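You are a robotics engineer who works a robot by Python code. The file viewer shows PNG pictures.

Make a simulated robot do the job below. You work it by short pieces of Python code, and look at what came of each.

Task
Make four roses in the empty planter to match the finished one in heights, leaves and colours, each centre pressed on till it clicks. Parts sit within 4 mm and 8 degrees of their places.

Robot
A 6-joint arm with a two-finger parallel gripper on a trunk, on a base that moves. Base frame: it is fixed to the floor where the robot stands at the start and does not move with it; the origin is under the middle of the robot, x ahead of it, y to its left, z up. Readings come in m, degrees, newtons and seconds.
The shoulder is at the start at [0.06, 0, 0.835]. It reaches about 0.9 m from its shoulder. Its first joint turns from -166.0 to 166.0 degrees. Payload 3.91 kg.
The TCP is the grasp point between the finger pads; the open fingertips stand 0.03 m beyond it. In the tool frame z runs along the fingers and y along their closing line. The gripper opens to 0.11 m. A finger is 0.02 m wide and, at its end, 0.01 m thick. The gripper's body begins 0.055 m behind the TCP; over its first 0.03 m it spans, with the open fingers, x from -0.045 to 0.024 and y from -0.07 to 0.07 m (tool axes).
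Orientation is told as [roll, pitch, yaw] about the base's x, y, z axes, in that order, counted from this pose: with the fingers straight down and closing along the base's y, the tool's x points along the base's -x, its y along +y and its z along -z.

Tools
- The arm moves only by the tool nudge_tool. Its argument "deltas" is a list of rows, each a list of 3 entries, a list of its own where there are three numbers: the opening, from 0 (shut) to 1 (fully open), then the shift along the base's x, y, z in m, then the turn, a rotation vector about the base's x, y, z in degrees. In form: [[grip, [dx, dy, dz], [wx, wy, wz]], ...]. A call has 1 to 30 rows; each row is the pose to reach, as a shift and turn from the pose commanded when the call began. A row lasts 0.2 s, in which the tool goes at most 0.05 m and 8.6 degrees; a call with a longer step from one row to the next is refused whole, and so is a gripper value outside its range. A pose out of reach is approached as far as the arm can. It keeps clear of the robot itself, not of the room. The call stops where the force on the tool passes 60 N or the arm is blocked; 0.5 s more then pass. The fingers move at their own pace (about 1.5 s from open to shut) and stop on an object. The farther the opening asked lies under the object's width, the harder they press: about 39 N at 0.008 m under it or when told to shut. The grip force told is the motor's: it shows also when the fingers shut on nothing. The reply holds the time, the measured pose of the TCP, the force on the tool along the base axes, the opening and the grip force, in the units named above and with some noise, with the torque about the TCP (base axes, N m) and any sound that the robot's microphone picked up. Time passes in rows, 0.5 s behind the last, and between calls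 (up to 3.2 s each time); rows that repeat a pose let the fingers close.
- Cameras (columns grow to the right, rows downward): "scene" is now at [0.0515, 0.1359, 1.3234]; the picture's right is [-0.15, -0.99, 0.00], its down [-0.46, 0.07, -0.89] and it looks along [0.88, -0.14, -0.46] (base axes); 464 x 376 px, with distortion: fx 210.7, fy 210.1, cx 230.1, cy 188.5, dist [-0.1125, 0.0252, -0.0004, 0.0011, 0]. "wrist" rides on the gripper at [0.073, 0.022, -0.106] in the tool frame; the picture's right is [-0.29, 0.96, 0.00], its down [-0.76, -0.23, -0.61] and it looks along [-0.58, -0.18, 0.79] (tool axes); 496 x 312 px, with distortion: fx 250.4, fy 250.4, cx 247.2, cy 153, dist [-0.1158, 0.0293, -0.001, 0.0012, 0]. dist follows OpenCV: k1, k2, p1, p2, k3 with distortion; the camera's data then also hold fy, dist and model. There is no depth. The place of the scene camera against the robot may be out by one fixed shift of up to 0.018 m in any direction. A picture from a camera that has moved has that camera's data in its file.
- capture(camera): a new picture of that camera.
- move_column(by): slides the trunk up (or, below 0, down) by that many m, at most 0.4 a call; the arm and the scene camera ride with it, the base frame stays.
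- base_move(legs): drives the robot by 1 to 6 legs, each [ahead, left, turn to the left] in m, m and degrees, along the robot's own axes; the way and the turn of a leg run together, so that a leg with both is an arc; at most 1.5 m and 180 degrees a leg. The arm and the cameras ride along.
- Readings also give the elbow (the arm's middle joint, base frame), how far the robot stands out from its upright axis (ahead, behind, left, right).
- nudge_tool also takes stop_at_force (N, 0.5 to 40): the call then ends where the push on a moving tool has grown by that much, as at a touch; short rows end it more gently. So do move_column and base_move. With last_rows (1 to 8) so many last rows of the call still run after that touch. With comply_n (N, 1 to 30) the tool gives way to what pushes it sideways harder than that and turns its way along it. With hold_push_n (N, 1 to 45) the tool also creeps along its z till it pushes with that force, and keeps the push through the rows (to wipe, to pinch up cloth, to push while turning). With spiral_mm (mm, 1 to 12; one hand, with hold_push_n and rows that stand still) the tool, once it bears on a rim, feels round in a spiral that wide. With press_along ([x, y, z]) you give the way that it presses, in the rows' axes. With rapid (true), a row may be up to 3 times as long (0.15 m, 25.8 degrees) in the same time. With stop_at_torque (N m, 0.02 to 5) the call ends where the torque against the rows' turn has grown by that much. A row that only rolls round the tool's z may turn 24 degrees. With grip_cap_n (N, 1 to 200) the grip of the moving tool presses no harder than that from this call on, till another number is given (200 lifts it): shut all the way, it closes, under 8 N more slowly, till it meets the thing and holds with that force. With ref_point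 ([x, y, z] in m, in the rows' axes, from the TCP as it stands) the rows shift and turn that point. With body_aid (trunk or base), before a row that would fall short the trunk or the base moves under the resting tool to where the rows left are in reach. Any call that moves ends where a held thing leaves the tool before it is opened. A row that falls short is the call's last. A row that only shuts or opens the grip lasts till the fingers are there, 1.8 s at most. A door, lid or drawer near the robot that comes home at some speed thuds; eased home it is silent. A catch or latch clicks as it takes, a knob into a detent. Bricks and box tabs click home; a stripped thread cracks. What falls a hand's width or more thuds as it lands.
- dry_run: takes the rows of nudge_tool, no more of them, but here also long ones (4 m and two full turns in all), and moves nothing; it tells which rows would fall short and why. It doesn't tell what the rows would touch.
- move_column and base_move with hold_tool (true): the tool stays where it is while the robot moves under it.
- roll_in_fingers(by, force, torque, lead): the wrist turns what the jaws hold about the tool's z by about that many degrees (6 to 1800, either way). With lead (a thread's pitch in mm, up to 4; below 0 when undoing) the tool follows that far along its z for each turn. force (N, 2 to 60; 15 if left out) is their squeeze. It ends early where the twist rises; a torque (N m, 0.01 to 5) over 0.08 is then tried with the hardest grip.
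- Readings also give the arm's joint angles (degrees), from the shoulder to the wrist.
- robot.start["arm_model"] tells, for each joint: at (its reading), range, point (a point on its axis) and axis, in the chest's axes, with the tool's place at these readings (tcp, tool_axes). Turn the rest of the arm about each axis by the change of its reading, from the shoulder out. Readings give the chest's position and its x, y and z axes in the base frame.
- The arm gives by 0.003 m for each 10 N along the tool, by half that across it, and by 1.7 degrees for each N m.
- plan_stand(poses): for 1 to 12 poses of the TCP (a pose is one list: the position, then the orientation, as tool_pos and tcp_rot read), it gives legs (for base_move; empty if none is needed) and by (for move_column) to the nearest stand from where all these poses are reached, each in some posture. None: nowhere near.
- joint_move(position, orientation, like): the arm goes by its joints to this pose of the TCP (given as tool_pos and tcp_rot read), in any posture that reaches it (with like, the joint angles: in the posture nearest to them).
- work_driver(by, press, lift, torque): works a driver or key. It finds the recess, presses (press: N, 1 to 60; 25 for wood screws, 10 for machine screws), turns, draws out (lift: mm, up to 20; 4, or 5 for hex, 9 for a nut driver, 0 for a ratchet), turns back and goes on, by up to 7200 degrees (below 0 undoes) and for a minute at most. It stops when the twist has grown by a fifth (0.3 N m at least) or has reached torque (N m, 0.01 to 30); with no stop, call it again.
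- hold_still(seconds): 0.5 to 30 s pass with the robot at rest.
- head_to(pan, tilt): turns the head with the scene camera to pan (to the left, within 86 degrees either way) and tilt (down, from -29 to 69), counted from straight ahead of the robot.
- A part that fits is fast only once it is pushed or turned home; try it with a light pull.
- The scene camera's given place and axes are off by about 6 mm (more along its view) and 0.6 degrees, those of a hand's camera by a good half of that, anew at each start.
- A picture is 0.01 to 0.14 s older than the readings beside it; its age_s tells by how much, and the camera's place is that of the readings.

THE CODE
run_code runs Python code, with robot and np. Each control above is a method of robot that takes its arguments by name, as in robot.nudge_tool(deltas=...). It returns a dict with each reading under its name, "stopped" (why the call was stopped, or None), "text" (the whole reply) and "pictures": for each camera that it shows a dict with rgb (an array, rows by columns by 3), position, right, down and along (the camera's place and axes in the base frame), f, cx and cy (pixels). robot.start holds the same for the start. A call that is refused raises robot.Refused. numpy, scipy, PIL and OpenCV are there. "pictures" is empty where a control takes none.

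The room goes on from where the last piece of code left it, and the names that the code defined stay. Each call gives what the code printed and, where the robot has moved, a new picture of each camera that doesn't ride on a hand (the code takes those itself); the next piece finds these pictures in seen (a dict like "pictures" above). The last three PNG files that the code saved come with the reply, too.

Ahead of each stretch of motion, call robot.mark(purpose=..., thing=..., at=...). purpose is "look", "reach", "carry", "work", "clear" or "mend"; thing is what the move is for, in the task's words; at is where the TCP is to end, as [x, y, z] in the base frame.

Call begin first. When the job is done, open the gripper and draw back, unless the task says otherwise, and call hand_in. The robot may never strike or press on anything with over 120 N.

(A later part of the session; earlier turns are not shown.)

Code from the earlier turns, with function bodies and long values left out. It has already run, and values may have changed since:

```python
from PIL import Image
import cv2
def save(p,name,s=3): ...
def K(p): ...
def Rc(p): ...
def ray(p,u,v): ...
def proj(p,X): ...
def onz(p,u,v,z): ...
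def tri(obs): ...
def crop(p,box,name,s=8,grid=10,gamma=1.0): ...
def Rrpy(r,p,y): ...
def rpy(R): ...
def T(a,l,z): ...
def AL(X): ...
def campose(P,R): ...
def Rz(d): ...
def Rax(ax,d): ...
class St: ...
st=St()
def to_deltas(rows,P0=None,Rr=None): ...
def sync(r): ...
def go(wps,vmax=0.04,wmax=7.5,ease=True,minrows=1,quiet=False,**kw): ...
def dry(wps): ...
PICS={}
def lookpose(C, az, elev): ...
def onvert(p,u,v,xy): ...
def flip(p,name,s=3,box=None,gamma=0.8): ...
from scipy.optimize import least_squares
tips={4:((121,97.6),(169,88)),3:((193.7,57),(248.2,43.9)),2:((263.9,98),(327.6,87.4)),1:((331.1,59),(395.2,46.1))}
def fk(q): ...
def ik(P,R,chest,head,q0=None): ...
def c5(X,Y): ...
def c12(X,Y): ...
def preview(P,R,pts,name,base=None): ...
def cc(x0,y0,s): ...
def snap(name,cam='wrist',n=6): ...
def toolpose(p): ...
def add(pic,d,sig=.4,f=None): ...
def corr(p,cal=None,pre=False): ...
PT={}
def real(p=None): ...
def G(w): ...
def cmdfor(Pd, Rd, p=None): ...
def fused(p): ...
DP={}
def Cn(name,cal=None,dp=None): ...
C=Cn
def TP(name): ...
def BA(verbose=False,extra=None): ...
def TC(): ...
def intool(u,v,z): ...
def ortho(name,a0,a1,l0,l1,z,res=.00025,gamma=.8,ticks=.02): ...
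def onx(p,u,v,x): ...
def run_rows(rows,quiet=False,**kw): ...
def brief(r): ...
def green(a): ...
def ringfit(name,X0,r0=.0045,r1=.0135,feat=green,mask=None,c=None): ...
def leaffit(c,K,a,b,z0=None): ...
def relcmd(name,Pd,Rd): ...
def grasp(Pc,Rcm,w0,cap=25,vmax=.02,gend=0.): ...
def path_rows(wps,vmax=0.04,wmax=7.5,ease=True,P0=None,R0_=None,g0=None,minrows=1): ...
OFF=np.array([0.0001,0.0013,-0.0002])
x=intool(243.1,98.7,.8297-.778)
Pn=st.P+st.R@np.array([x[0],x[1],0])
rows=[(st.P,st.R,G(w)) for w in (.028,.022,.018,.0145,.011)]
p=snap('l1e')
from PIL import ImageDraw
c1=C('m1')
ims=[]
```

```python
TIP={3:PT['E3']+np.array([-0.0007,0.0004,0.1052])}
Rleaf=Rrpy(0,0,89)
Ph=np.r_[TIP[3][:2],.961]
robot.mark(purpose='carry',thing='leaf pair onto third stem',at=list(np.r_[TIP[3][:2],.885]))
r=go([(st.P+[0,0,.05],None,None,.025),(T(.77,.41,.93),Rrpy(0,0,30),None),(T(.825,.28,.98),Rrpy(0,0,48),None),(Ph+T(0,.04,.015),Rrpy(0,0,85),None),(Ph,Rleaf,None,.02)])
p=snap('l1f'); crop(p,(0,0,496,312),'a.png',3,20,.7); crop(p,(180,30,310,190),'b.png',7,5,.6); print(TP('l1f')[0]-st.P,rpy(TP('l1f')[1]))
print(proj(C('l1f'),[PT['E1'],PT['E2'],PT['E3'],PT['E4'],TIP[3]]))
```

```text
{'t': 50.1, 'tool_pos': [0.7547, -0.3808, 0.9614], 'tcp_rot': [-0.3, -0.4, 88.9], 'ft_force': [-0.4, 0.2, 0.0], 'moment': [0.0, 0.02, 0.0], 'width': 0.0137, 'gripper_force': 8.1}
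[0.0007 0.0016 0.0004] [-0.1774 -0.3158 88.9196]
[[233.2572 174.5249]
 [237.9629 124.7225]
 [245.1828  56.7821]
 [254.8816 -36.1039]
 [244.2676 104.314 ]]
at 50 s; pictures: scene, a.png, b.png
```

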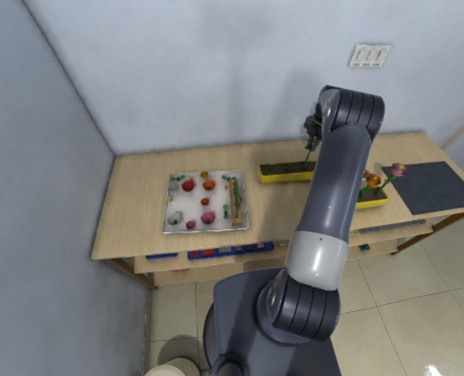

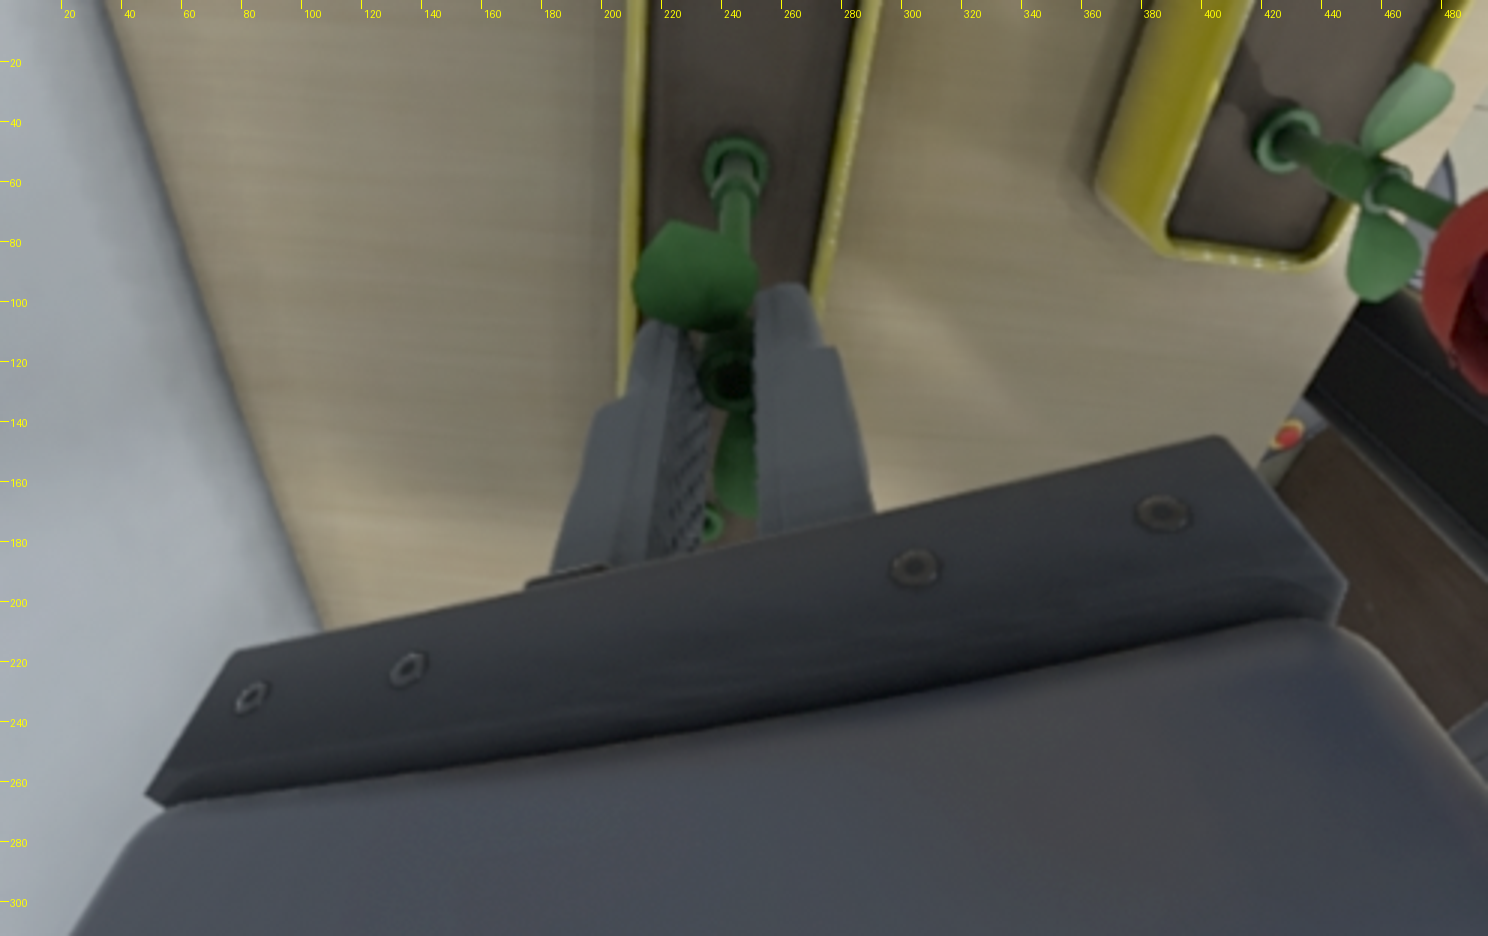

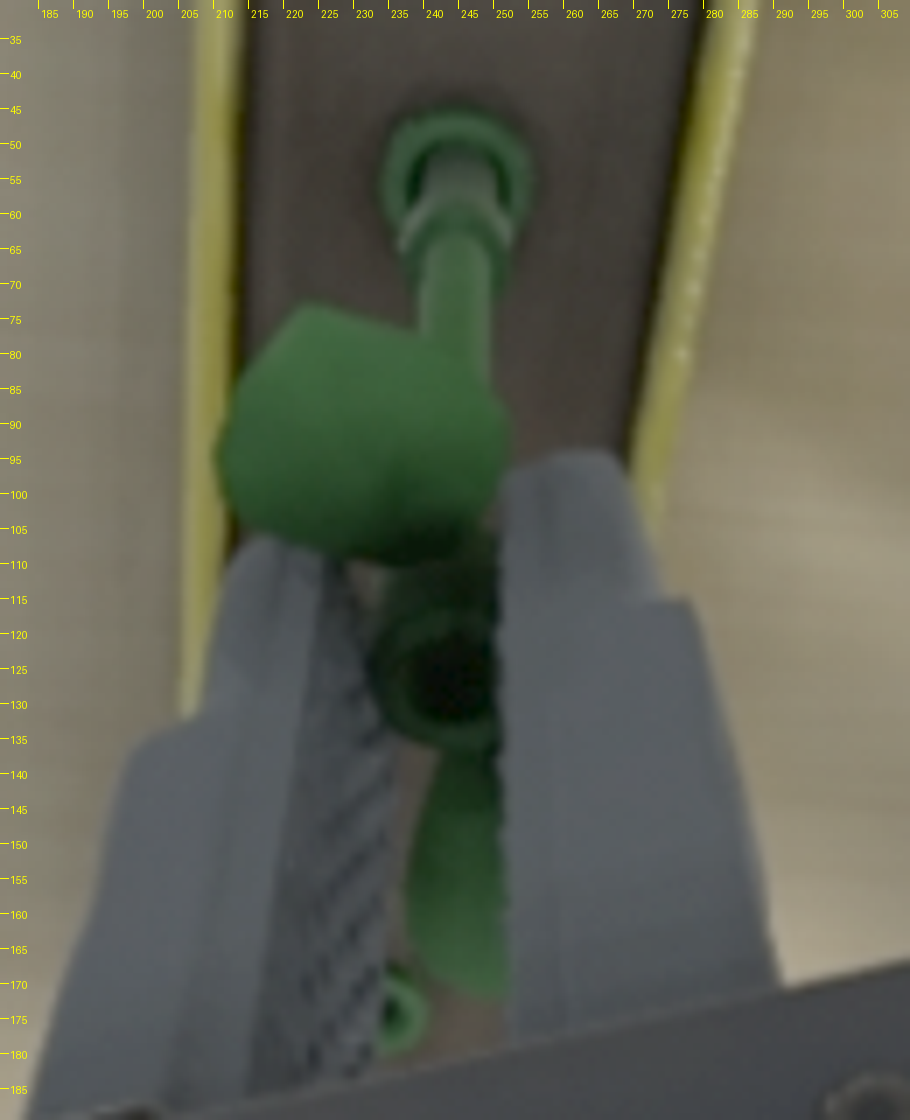

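```python
def camside(name,X,half=110):
    d=C(name)['position']-X; a=np.arctan2(d[1],d[0])
    return lambda th: np.abs((th-a+np.pi)%(2*np.pi)-np.pi)<np.radians(half)
uv,d,fn=ringfit('l1f',PT['E3'],r0=.0075,mask=camside('l1f',PT['E3'],115)); print(uv,d,fn)
uv2,d,fn=ringfit('r3a',PT['E3'],r0=.0075,mask=camside('r3a',PT['E3'],115)); print(uv2,d,fn)
uv3,d,fn=ringfit('l1f',PT['M1'],r0=.0075,mask=camside('l1f',PT['M1'],125)); print(uv3,d,fn)
add('l1f',dict(E3=uv,E1=(234.2,174.3),M1=uv3),.3); add('r3a',dict(E3=uv2),.3)
BA()
TIP[3]=onz(C('r3a'),243.5,103.4,PT['E3'][2]+.1052); print(TIP[3]-PT['E3'])
P,R=TP('l1f'); print('tip in tool',R.T@(TIP[3]-P),'socket',R.T@(PT['E3']-P),'sleeve',intool(244.3,126.3,.018))
crop(p,(410,10,496,110),'a.png',10,5,.7)
print(leaffit(C('l1f'),np.r_[PT['M1'][:2],.866],(477,21),(458,100.5)))
```

```text
[244.6702  56.2056] [ 0.3049 -0.7077] 0.002086404642124721
[244.8565  58.8751] [-0.1591  0.2799] 0.0025137689787170557
[428.6312  46.4299] [-1.3691 -0.1557] 0.010681650428560438
rms 0.479 w [ 0.1309 -0.3348  0.001 ] [ 4.225   2.0879 -2.2798] sd [0.114  0.0839 0.0836] [0.286  0.4768 0.7083] fing [-0.1941  0.8393 -0.0089]
[-0.0007  0.0005  0.1052]
tip in tool [0.0022 0.0008 0.0403] socket [0.0032 0.0003 0.1455] sleeve [-0.0014  0.0001  0.018 ]
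(np.float64(-92.79630345124468), np.float64(0.034207720028760706), np.float64(0.005878820626314396), array([-0.1171,  0.2247, -0.1441,  0.3324]))
at 50 s; pictures: a.png
```

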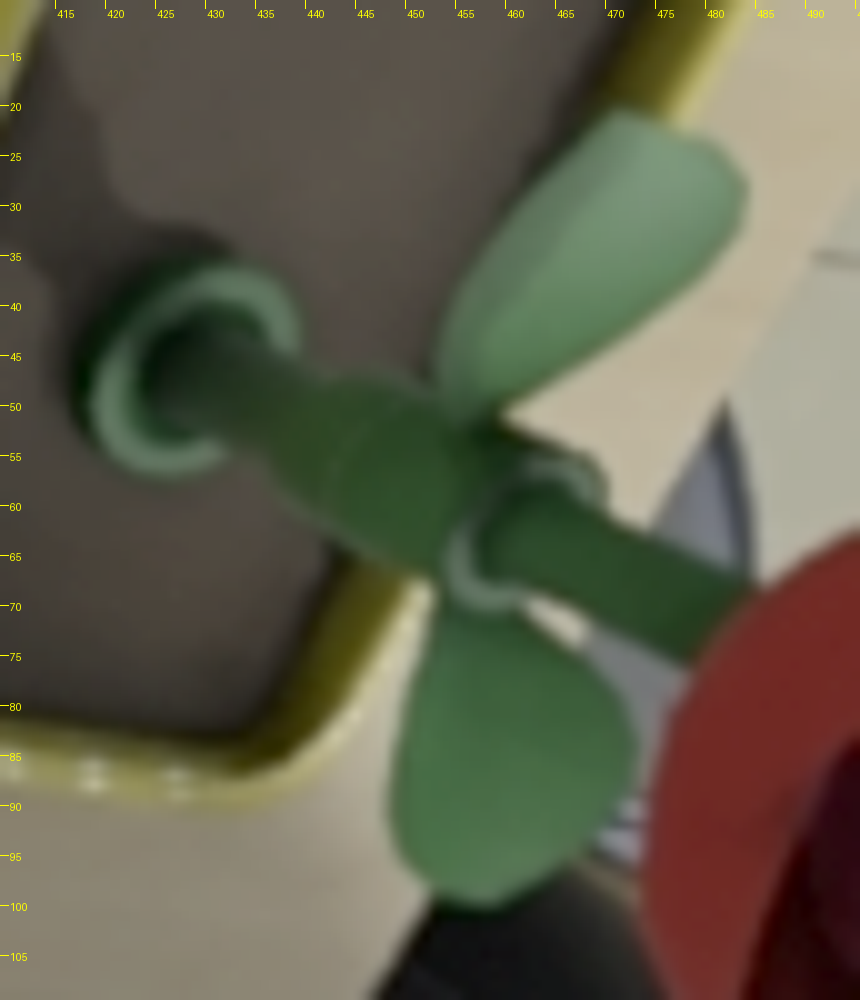

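```python
d=R@np.array([0.0036,0.0007,0]); d[2]=0
Pn=st.P+d
r=go([(Pn-[0,0,.002],None,None),(np.r_[Pn[:2],.934],None,None)],vmax=.004,ease=False,stop_at_force=3)
p=snap('l1g'); crop(p,(205,40,285,160),'a.png',10,5,.55); print(TP('l1g')[0]-st.P,rpy(TP('l1g')[1]))
```

```text
{'t': 52.2, 'tool_pos': [0.7522, -0.384, 0.9328], 'tcp_rot': [-0.3, -0.4, 88.9], 'ft_force': [0.3, 0.4, 0.4], 'moment': [0.02, 0.0, 0.01], 'width': 0.0137, 'gripper_force': 7.8}
[-0.0001  0.0014 -0.0011] [-0.2524 -0.2426 88.8141]
at 52 s; pictures: scene, a.png
```

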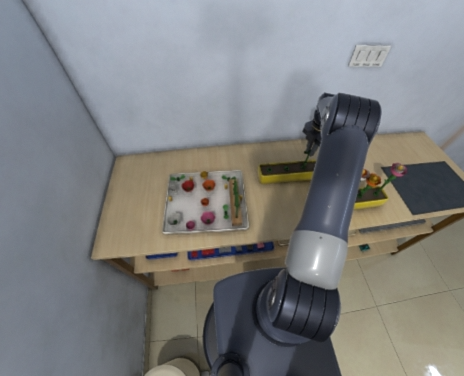

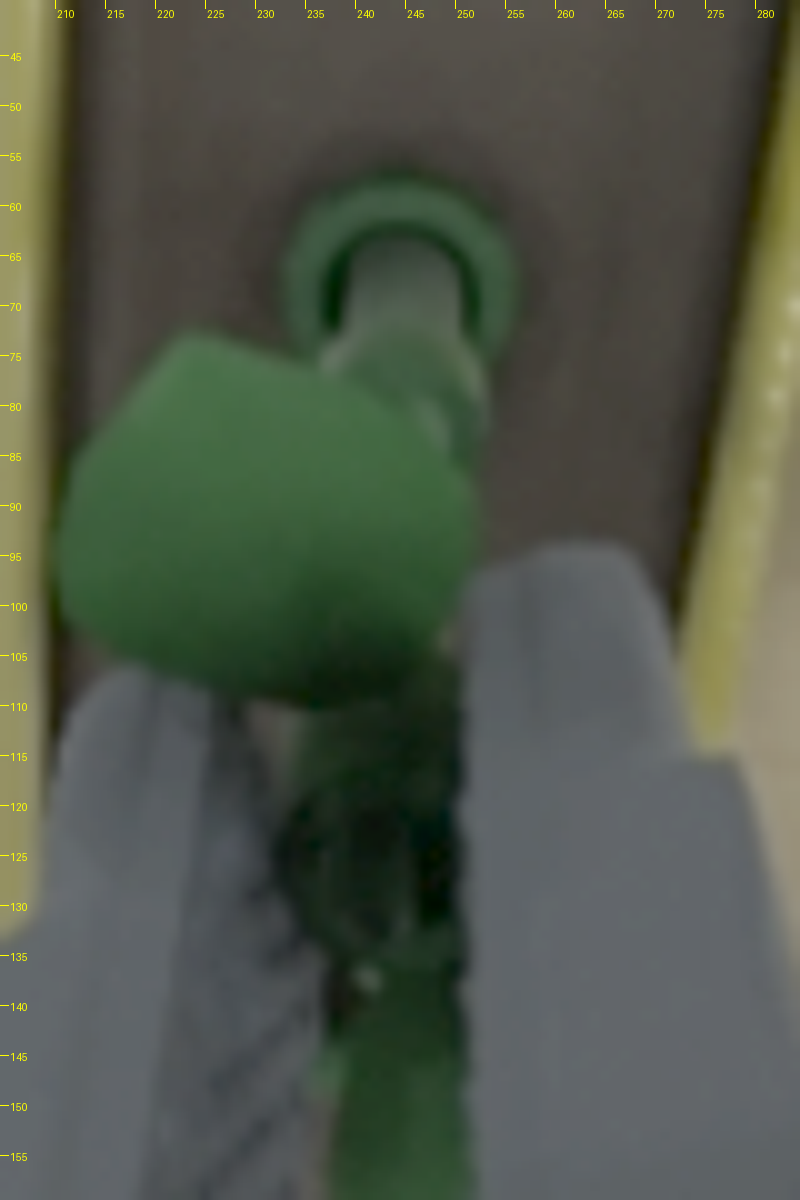

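```python
def locate(name,pts,half=115):
    # refine picture position from socket rings
    ob=[]
    for n,hf in pts.items():
        uv,d,fn=ringfit(name,PT[n],r0=.0075,mask=None if hf>=180 else camside(name,PT[n],hf)); ob.append((n,uv)); print('  ',n,uv,d,round(fn,4))
    def f(x): return np.r_[np.concatenate([(proj(Cn(name,None,x),PT[n])-uv)/.25 for n,uv in ob]),x/[.001,.001,.0006]]
    s=least_squares(f,np.zeros(3),x_scale=.001); DP[name]=s.x; return ob
locate('l1g',dict(E3=100))
P,R=TP('l1g'); t=R.T@(TIP[3]-P); print('tip in tool',t,proj(C('l1g'),TIP[3]))
d=R@np.array([0.0003,-0.0009,0]); d[2]=0
Pn=st.P+d
r=go([(Pn-[0,0,.001],None,None,.002),(np.r_[Pn[:2],.922],None,None,.003),(np.r_[Pn[:2],.880],None,None,.005)],ease=False,stop_at_force=3)
p=snap('l1h'); crop(p,(205,60,285,190),'a.png',9,5,.55)
```

```text
E3 [244.4858  68.9679] [-0.2816 -0.9574] 0.0016
tip in tool [-0.0011 -0.0007  0.012 ] [242.6125 131.5958]
{'t': 53.5, 'tool_pos': [0.7559, -0.3862, 0.9288], 'tcp_rot': [-0.3, -0.4, 88.9], 'ft_force': [-0.3, 0.6, -0.7], 'moment': [0.01, 0.01, -0.03], 'width': 0.0137, 'gripper_force': 7.9}
   ["stopped in row 4: the force on the tool changed by as much as was asked; the commanded pose now lies on the row's line, as far along as the tool got"]
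at 53 s; pictures: scene, a.png
```

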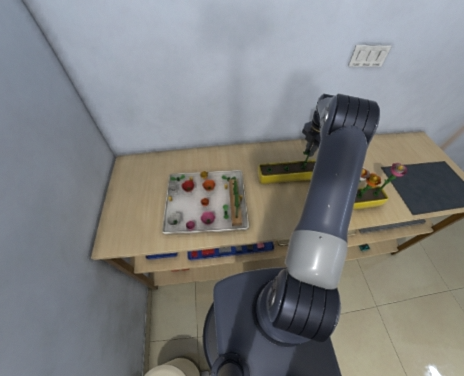

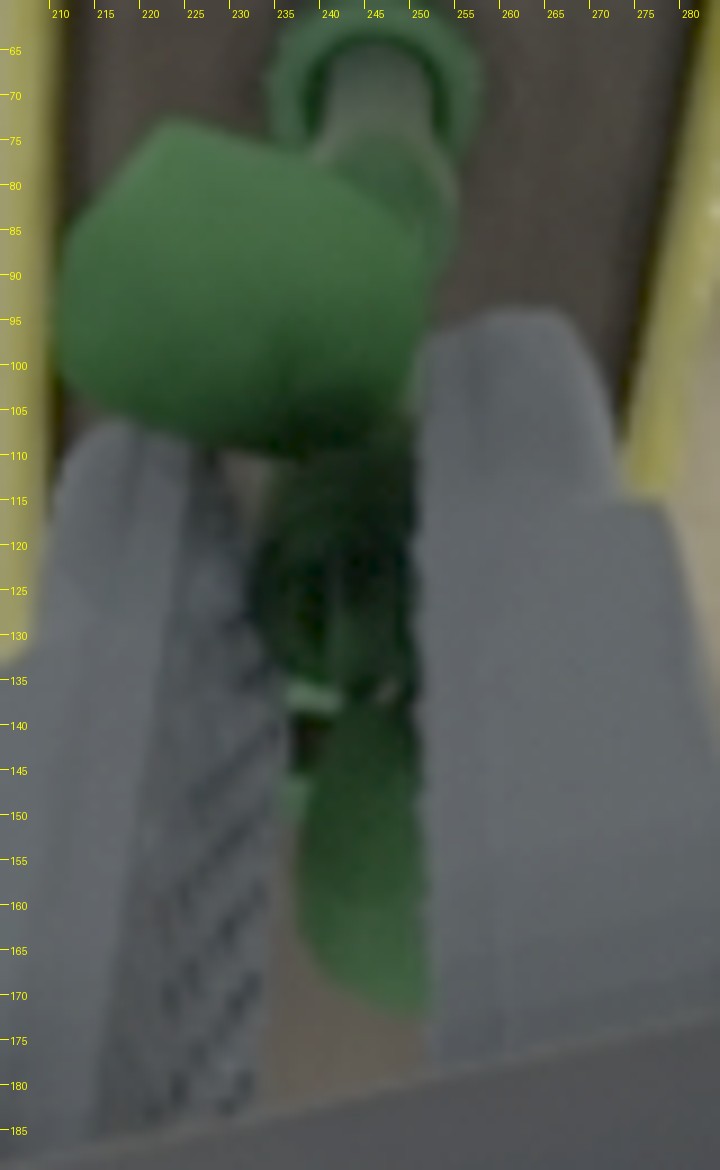

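```python
locate('l1h',dict(E3=100))
P,R=TP('l1h'); t=R.T@(TIP[3]-P); print(P,rpy(R),'tip in tool',t,proj(C('l1h'),TIP[3]))
sh=TIP[3]+(PT['E3']-TIP[3])*(.026/.1052); print('shoulder in tool',R.T@(sh-P))
def enh(p,box,name,s=14,lo=0,hi=70):
    q=dict(p); q['rgb']=(np.clip((p['rgb'].astype(float)-lo)/(hi-lo),0,1)**.7*255).astype(np.uint8); return crop(q,box,name,s,5)
p=snap('l1h',n=16)
ims=[enh(PICS[k],(225,100,260,150),None,14,0,50) for k in ('l1f','l1g','l1h')]
im=Image.new('RGB',(1470,700)); [im.paste(x,(490*i,0)) for i,x in enumerate(ims)]; im.save('a.png')
```

```text
E3 [246.1446  70.3174] [ 0.7696 -0.7841] 0.0008
[ 0.7541 -0.3848  0.9289] [-0.1795 -0.2751 88.905 ] tip in tool [-0.0014  0.0011  0.0079] [245.5947 135.3553]
shoulder in tool [-0.0012  0.0009  0.0339]
at 53 s; pictures: a.png
```

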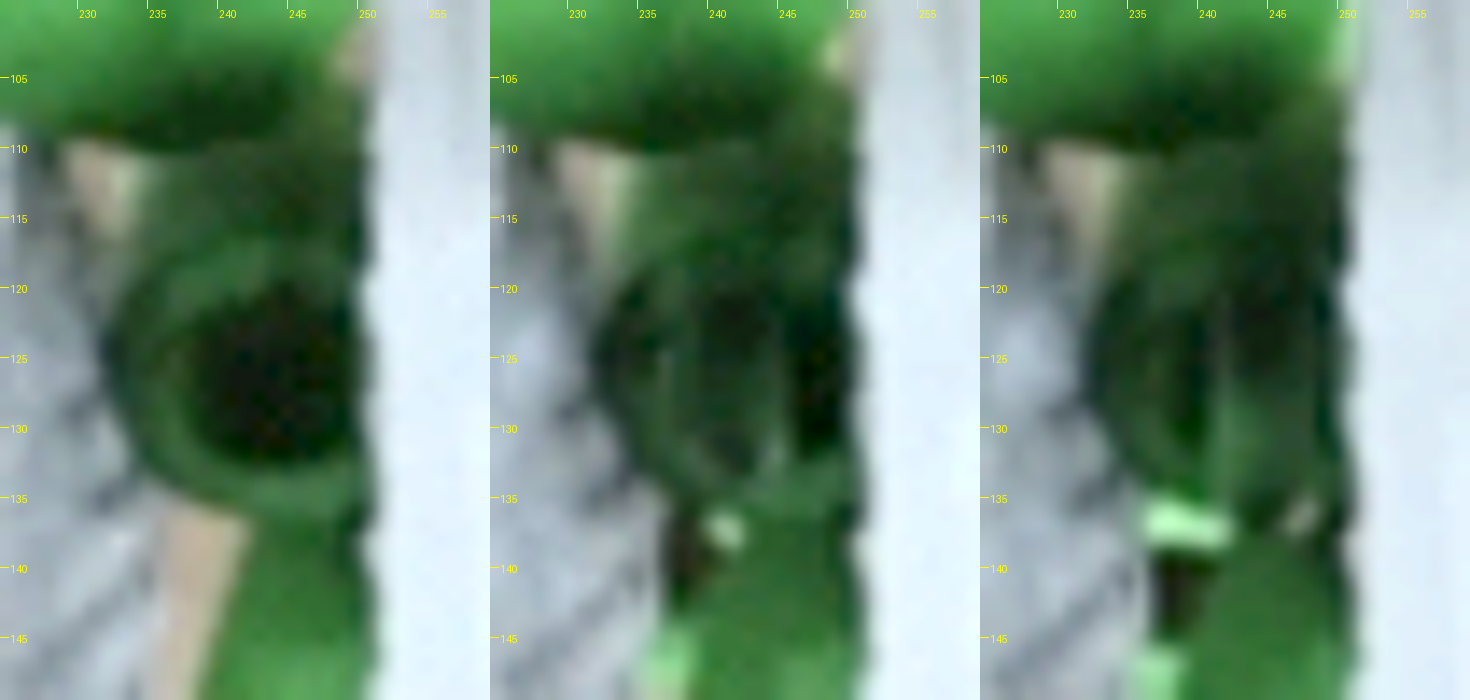

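```python
d=R@np.array([0.0001,0.0005,0]); d[2]=0
Pn=st.P+d
r=go([(Pn+[0,0,.0005],None,None,.001),(np.r_[Pn[:2],.923],None,None,.002),(np.r_[Pn[:2],.880],None,None,.005)],ease=False,stop_at_force=4)
p=snap('l1i'); crop(p,(205,60,285,190),'a.png',9,5,.55)
```

```text
{'t': 56.8, 'tool_pos': [0.7536, -0.3864, 0.8828], 'tcp_rot': [-0.3, -0.4, 88.9], 'ft_force': [0.5, 0.1, 0.3], 'moment': [0.01, -0.01, 0.0], 'width': 0.0137, 'gripper_force': 8.1}
   ["stopped in row 13: the force on the tool changed by as much as was asked; the commanded pose now lies on the row's line, as far along as the tool got"]
at 57 s; pictures: scene, a.png
```

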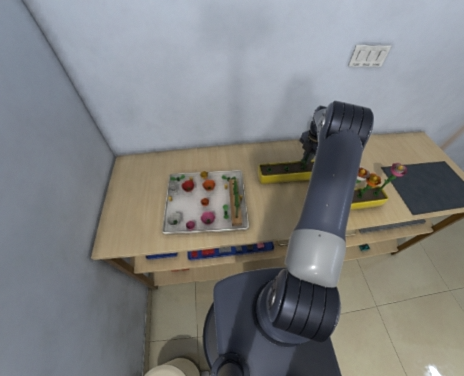

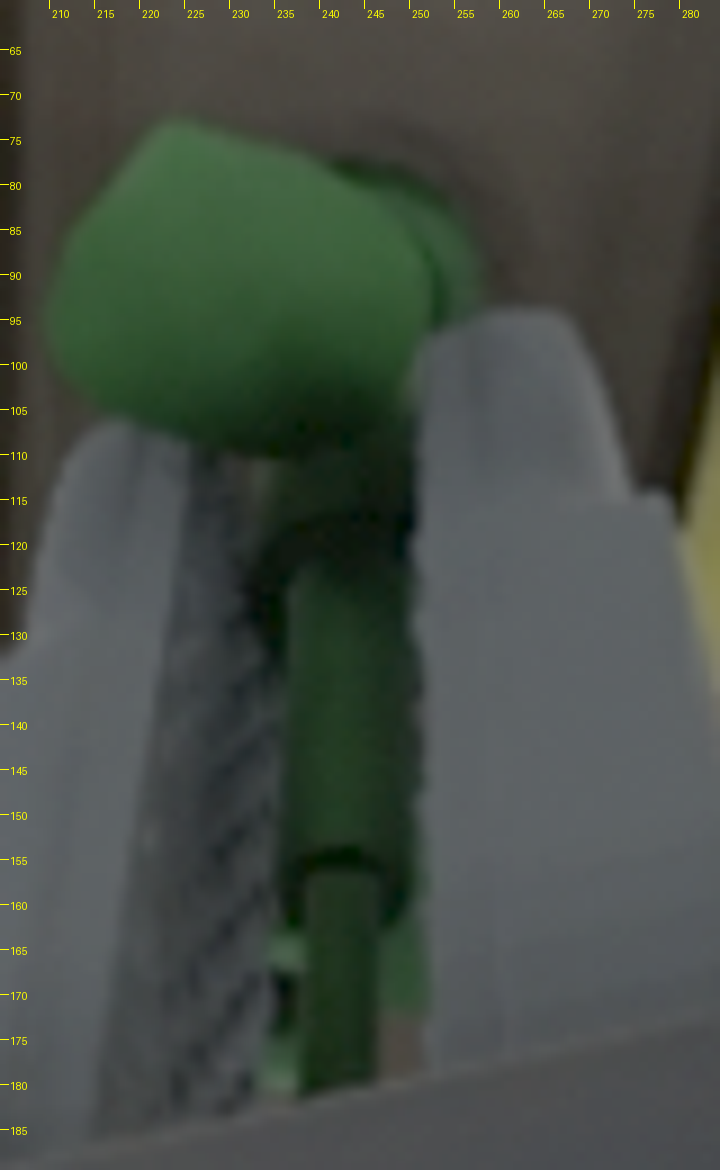

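```python
def release(w,up,thing,vmax=.025):
    robot.mark(purpose='clear',thing=thing,at=list(st.P+[0,0,up]))
    rows=[(st.P,st.R,G(w))]+path_rows([(st.P+[0,0,up],None,None)],vmax=vmax,g0=G(w))
    return run_rows(rows)
r=release(.036,.082,'leaf pair')
p=snap('r3b'); crop(p,(190,20,310,150),'a.png',9,5,.6)
locate('r3b',dict(E3=100)); print(proj(C('r3b'),[TIP[3],PT['E2'],PT['E1']]))
ortho('l1a',.76,.90,.34,.46,.794,.00015,ticks=.01).save('b.png')
ortho('mA',.62,.70,-.20,-.04,.928,.00015,ticks=.01).save('c.png')
```

```text
{'t': 59.0, 'tool_pos': [0.7536, -0.3866, 0.9645], 'tcp_rot': [-0.2, -0.4, 88.9], 'ft_force': [0.3, -0.3, -0.8], 'moment': [-0.01, -0.02, 0.01], 'width': 0.0359, 'gripper_force': 0.1}
   E3 [242.2275  59.4499] [ 3.4004 -1.3048] 0.8036
[[240.0386 107.4156]
 [235.9219 125.9033]
 [231.9512 174.863 ]]
at 59 s; pictures: scene, a.png, b.png, c.png
```

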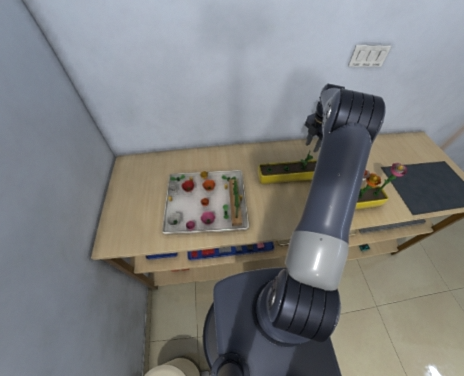

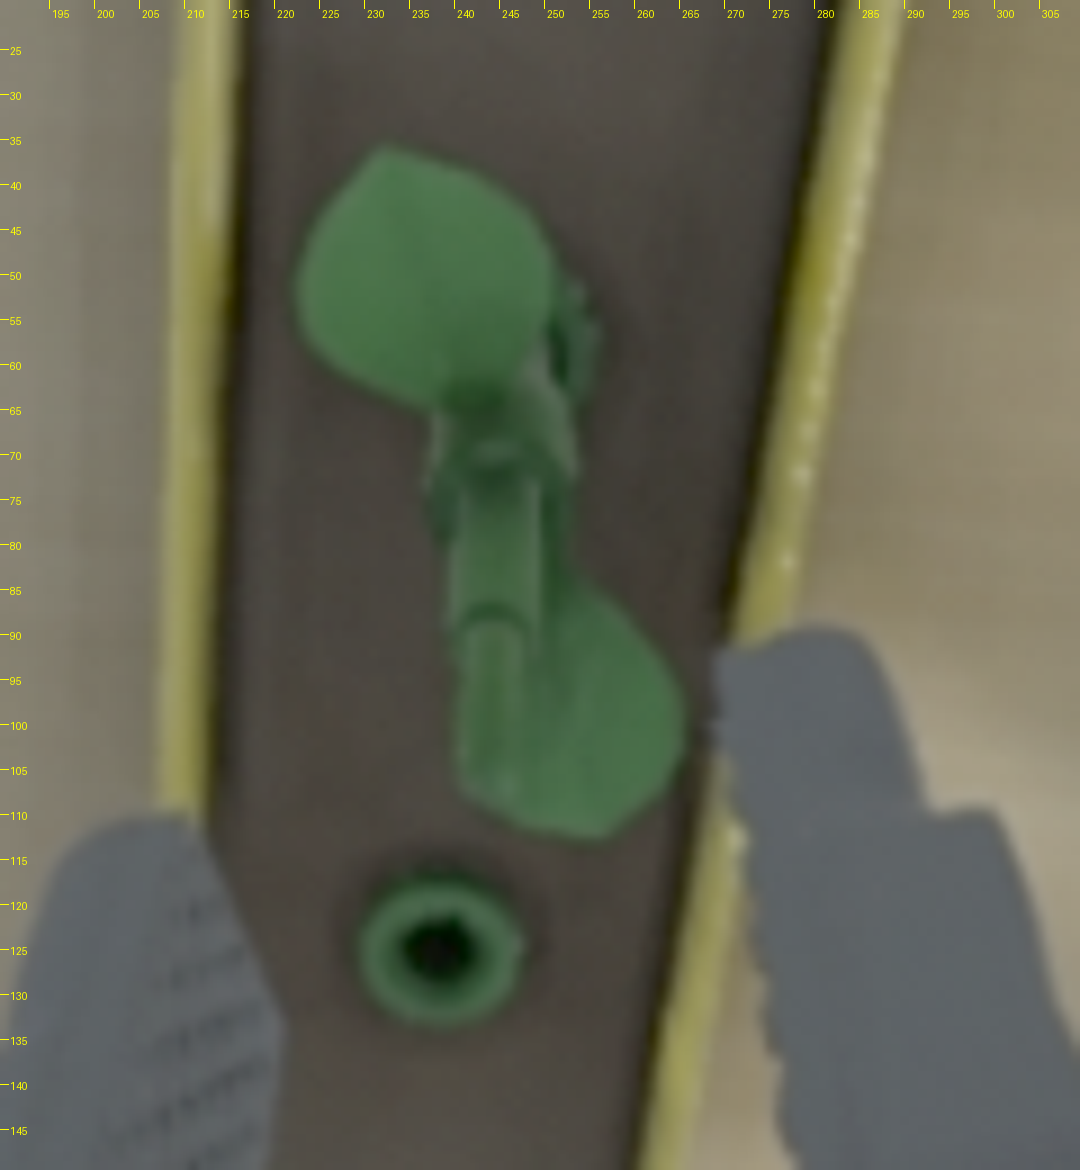

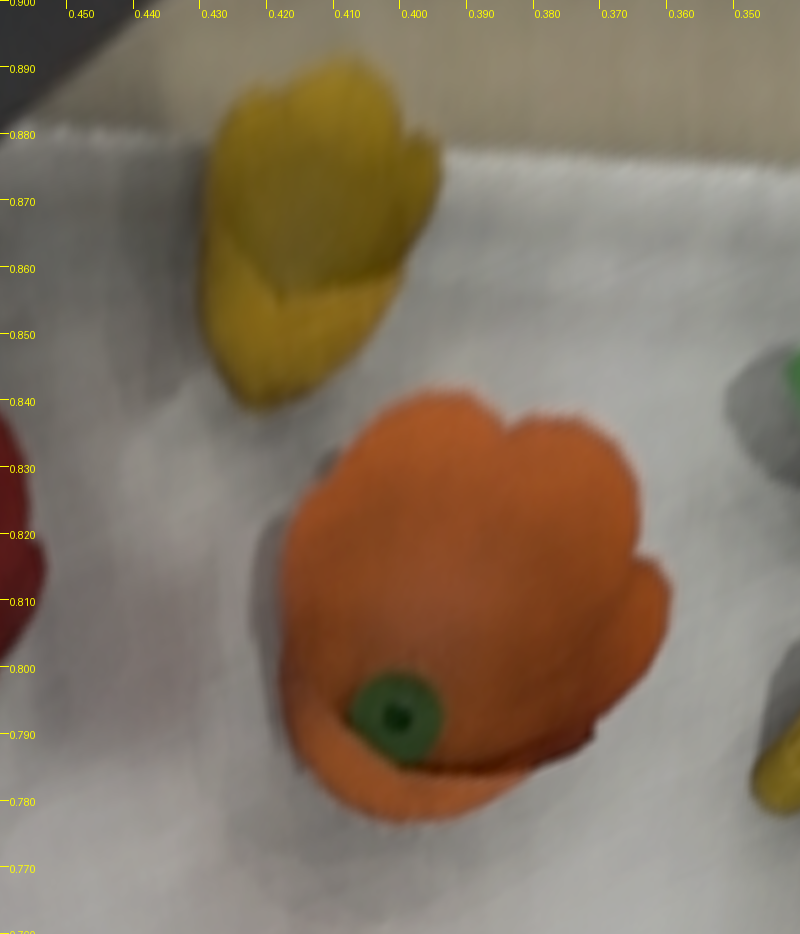

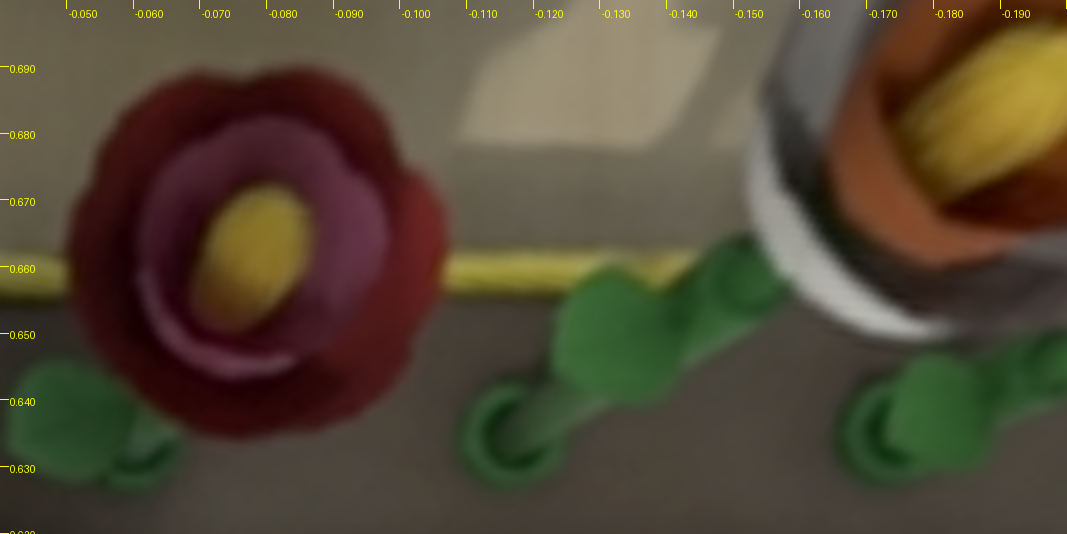

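```python
DP['r3b']=np.zeros(3); locate('r3b',dict(E2=180)); print(proj(C('r3b'),[TIP[3]]))
print(leaffit(C('r3b'),np.r_[PT['E3'][:2],.865],(256,112.5),(232.5,35.6)))
enh(PICS['r3b'],(230,80,260,115),'b.png',20,30,90)
H=PT['h_or'].copy()
robot.mark(purpose='reach',thing='orange outer petals',at=list(np.r_[H[:2],.811]))
r=go([(T(.84,.12,.98),Rrpy(0,0,65),G(.055)),(T(.825,.33,.965),Rrpy(0,0,35),G(.072)),(np.r_[H[:2],.90]-OFF,Rrpy(0,0,24),None),(np.r_[H[:2],.855]-OFF,None,None,.025)])
p=snap('o1a'); crop(p,(0,0,496,312),'c.png',3,20,.8); crop(p,(180,40,310,170),'a.png',8,5,.7); print(TP('o1a')[0]-st.P,proj(C('o1a'),H))
```

```text
E2 [238.3649 125.4637] [ 0.2017 -0.8946] 0.0035
[244.4531 106.7124]
(np.float64(87.73989613799614), np.float64(0.03524364813647345), np.float64(0.001977242254792455), array([-0.7987, -0.062 , -0.6721, -0.0124]))
{'t': 63.3, 'tool_pos': [0.8988, 0.0266, 0.8575], 'tcp_rot': [-0.1, -0.3, 24.0], 'ft_force': [0.4, -0.6, 1.2], 'moment': [0.04, 0.0, 0.0], 'width': 0.0718, 'gripper_force': 0.1}
[0.0003 0.0006 0.0015] [245.5917  81.3594]
at 63 s; pictures: scene, b.png, c.png, a.png
```

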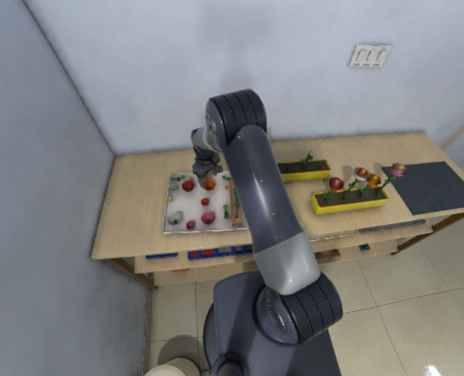

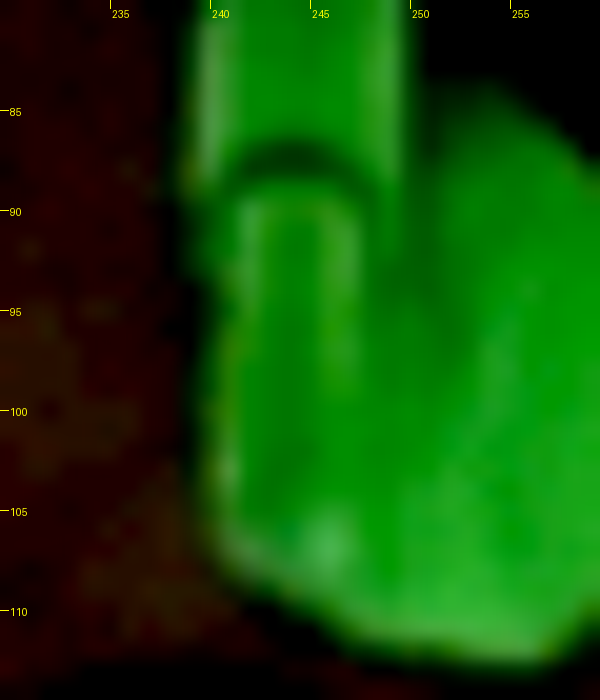

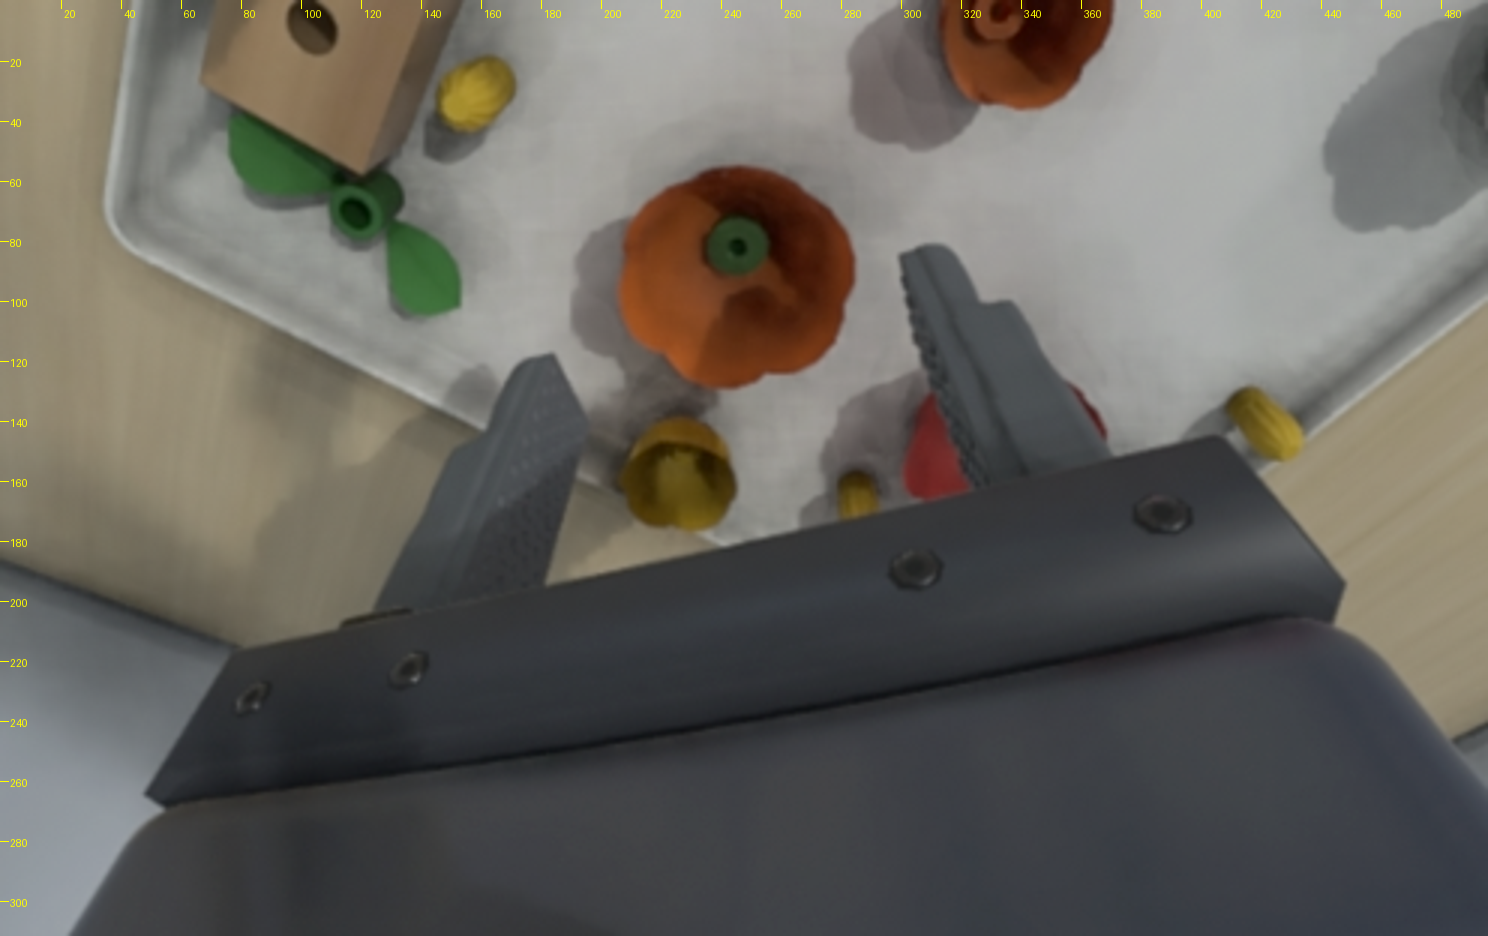

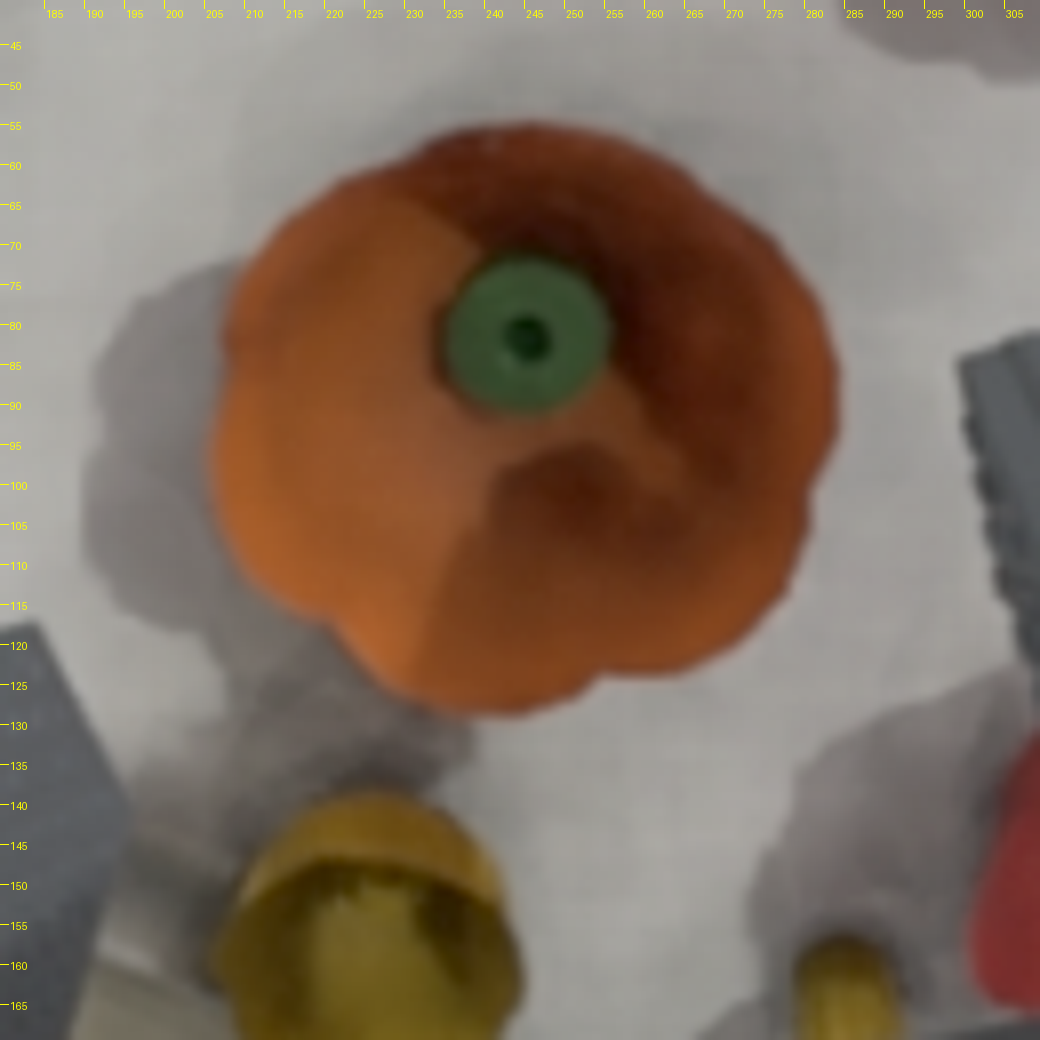

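```python
add('o1a',dict(h_or=(245.4,81.7),k_lfFR=(118.3,70.3)),.3)
BA()
H=PT['h_or']; c=C('o1a'); print(AL(H),AL(PT['k_lfFR']))
# rim outline -> height and radius
a=PICS['o1a']['rgb'].astype(float); m=((a[...,0]-a[...,2])>25)&((a[...,0]-a[...,1])>18)
m=m.astype(np.uint8); m[:50]=0;m[133:]=0;m[:,:200]=0;m[:,290:]=0
cnt=max(cv2.findContours(m,cv2.RETR_EXTERNAL,cv2.CHAIN_APPROX_NONE)[0],key=len)[:,0]
def circ(X):
    A=np.c_[2*X[:,0],2*X[:,1],np.ones(len(X))]; s=np.linalg.lstsq(A,(X[:,:2]**2).sum(1),rcond=None)[0]; return s[:2],np.sqrt(s[2]+s[0]**2+s[1]**2)
for z in (.790,.793,.796):
    X=np.array([onz(c,u,v,z) for u,v in cnt]); ce,ra=circ(X); print(z,(ce-H[:2])*1000,ra)
for uv in [(220.5,117),(254,123.5),(280.5,101),(206.8,86),(230,59.5),(267,63.5)]:
    d=onz(c,*uv,.790)-H; print(np.degrees(np.arctan2(d[1],d[0])).round(0),np.hypot(*d[:2]).round(4))
```

```text
rms 0.474 w [ 0.1303 -0.3414  0.0019] [ 4.2423  2.0946 -2.3226] sd [0.1107 0.0814 0.0832] [0.2801 0.4664 0.7008] fing [-0.1917  0.8489 -0.0141]
[0.8091 0.3902 0.7726] [0.8482 0.2987 0.7789]
0.79 [ 3.8432 -0.0138] 0.029819559779803533
0.793 [ 2.4764 -0.1326] 0.029308290111547473
0.796 [ 1.1096 -0.2515] 0.028797020443262503
-34.0 0.03
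21.0 0.0294
79.0 0.0282
-91.0 0.0286
-149.0 0.0254
150.0 0.0255
at 63 s; pictures: none, as the robot has not moved
```

```python
x=intool(245.4,81.7,TP('o1a')[0][2]-H[2]); print(x)
Pn=st.P+st.R@np.array([x[0],x[1],0]); Pn[2]=.812
Rn=Rrpy(0,0,27)
rows=path_rows([(Pn,Rn,None)],vmax=.014)
rows+=[(Pn,Rn,G(w)) for w in (.066,.061,.057,.053,.049)]
r=run_rows(rows,grip_cap_n=6)
p=snap('o1b'); crop(p,(160,40,330,190),'a.png',7,5,.7); print(TP('o1b')[0]-st.P)
```

```text
[0.0002 0.0005 0.0841]
{'t': 67.2, 'tool_pos': [0.899, 0.027, 0.8139], 'tcp_rot': [-0.1, -0.3, 26.7], 'ft_force': [-0.4, -0.6, -0.4], 'moment': [-0.03, -0.01, 0.03], 'width': 0.0555, 'gripper_force': 7.4}
   ['mean force: [-0.12, 0.08, -0.03]']
[0.0007 0.001  0.0014]
at 67 s; pictures: scene, a.png
```

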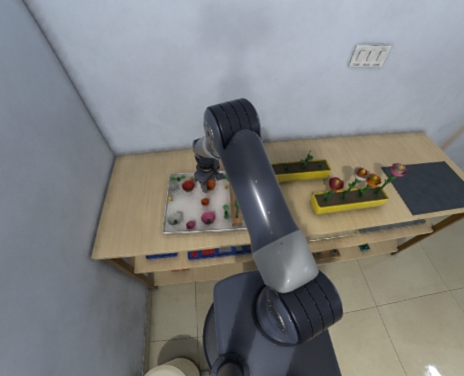

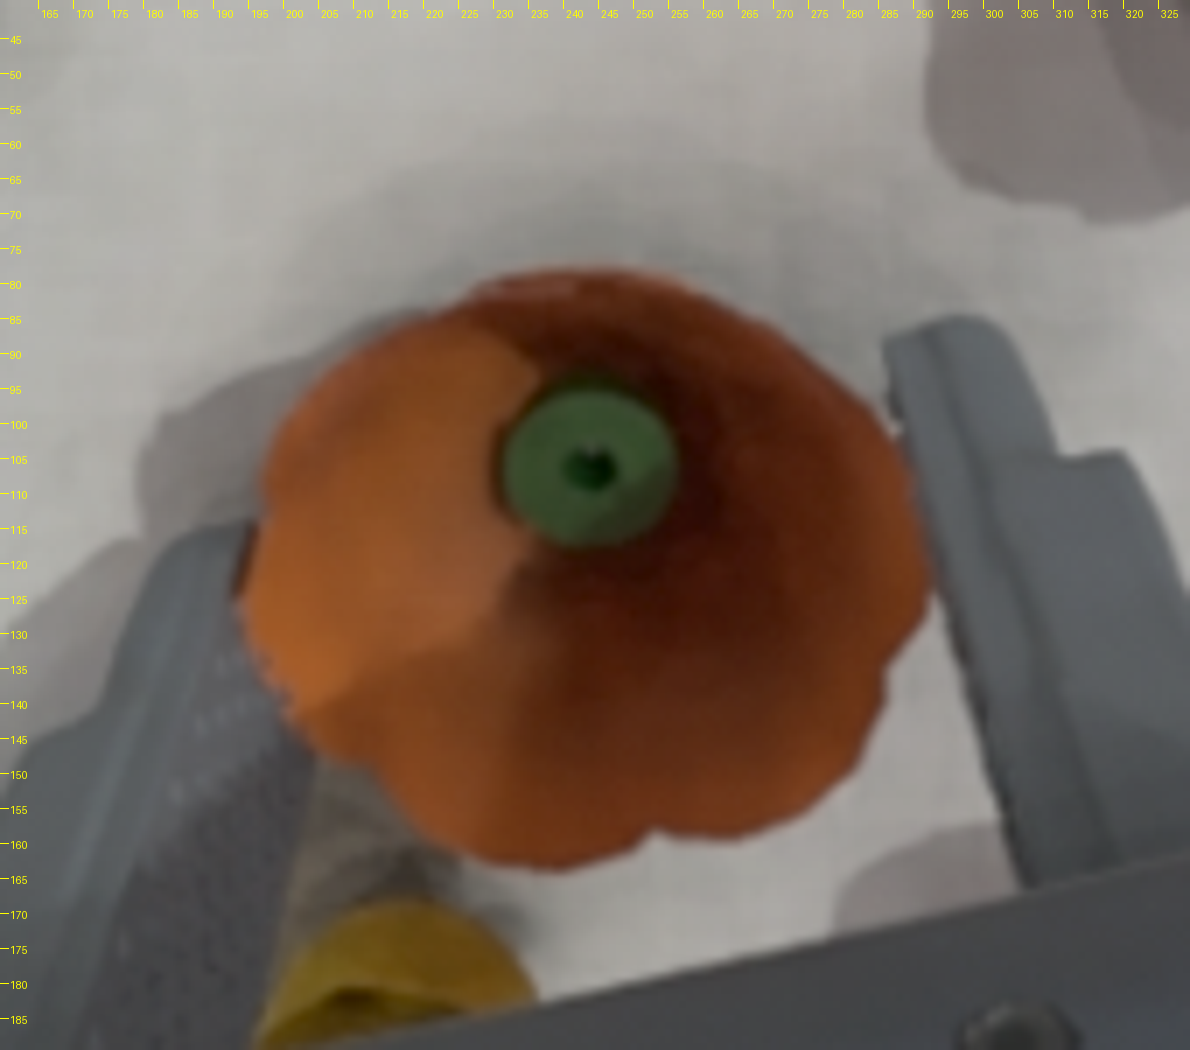

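```python
ZH=TP('o1b')[0][2]-H[2]; hub0=intool(243.8,106.4,ZH); print(hub0)
Ro=Rrpy(0,0,-23)
Ph=np.r_[TIP[3][:2],.9762]-Ro@np.r_[hub0[:2],0]
robot.mark(purpose='carry',thing='orange outer petals onto third stem',at=list(np.r_[TIP[3][:2],.947]))
r=go([(st.P+[0,0,.06],None,None,.025),(T(.835,.30,.96),Rrpy(0,0,15),None),(T(.84,.15,.99),Rrpy(0,0,-3),None),(Ph+T(0,.025,.012),Rrpy(0,0,-22),None),(Ph,Ro,None,.015)])
p=snap('o1c'); crop(p,(130,10,370,180),'a.png',6,10,.6); print(TP('o1c')[0]-st.P,rpy(TP('o1c')[1]))
locate('o1c',dict(E2=180,E4=180))
P,R=TP('o1c'); print('tip in tool',R.T@(TIP[3]-P))
```

```text
[ 0.0002 -0.0001  0.0408]
{'t': 71.7, 'tool_pos': [0.7531, -0.3824, 0.978], 'tcp_rot': [-0.5, -0.4, -23.2], 'ft_force': [-0.2, -0.4, 0.5], 'moment': [0.02, -0.01, 0.01], 'width': 0.0555, 'gripper_force': 8.5}
[-0.      0.001   0.0014] [ -0.3381  -0.3863 -23.1417]
   E2 [320.5859  35.6248] [ 0.3929 -0.8933] 0.0022
   E4 [176.4662  76.3486] [ 0.0219 -1.6885] 0.0023
tip in tool [-0.0003 -0.0016  0.0559]
at 72 s; pictures: scene, a.png
```

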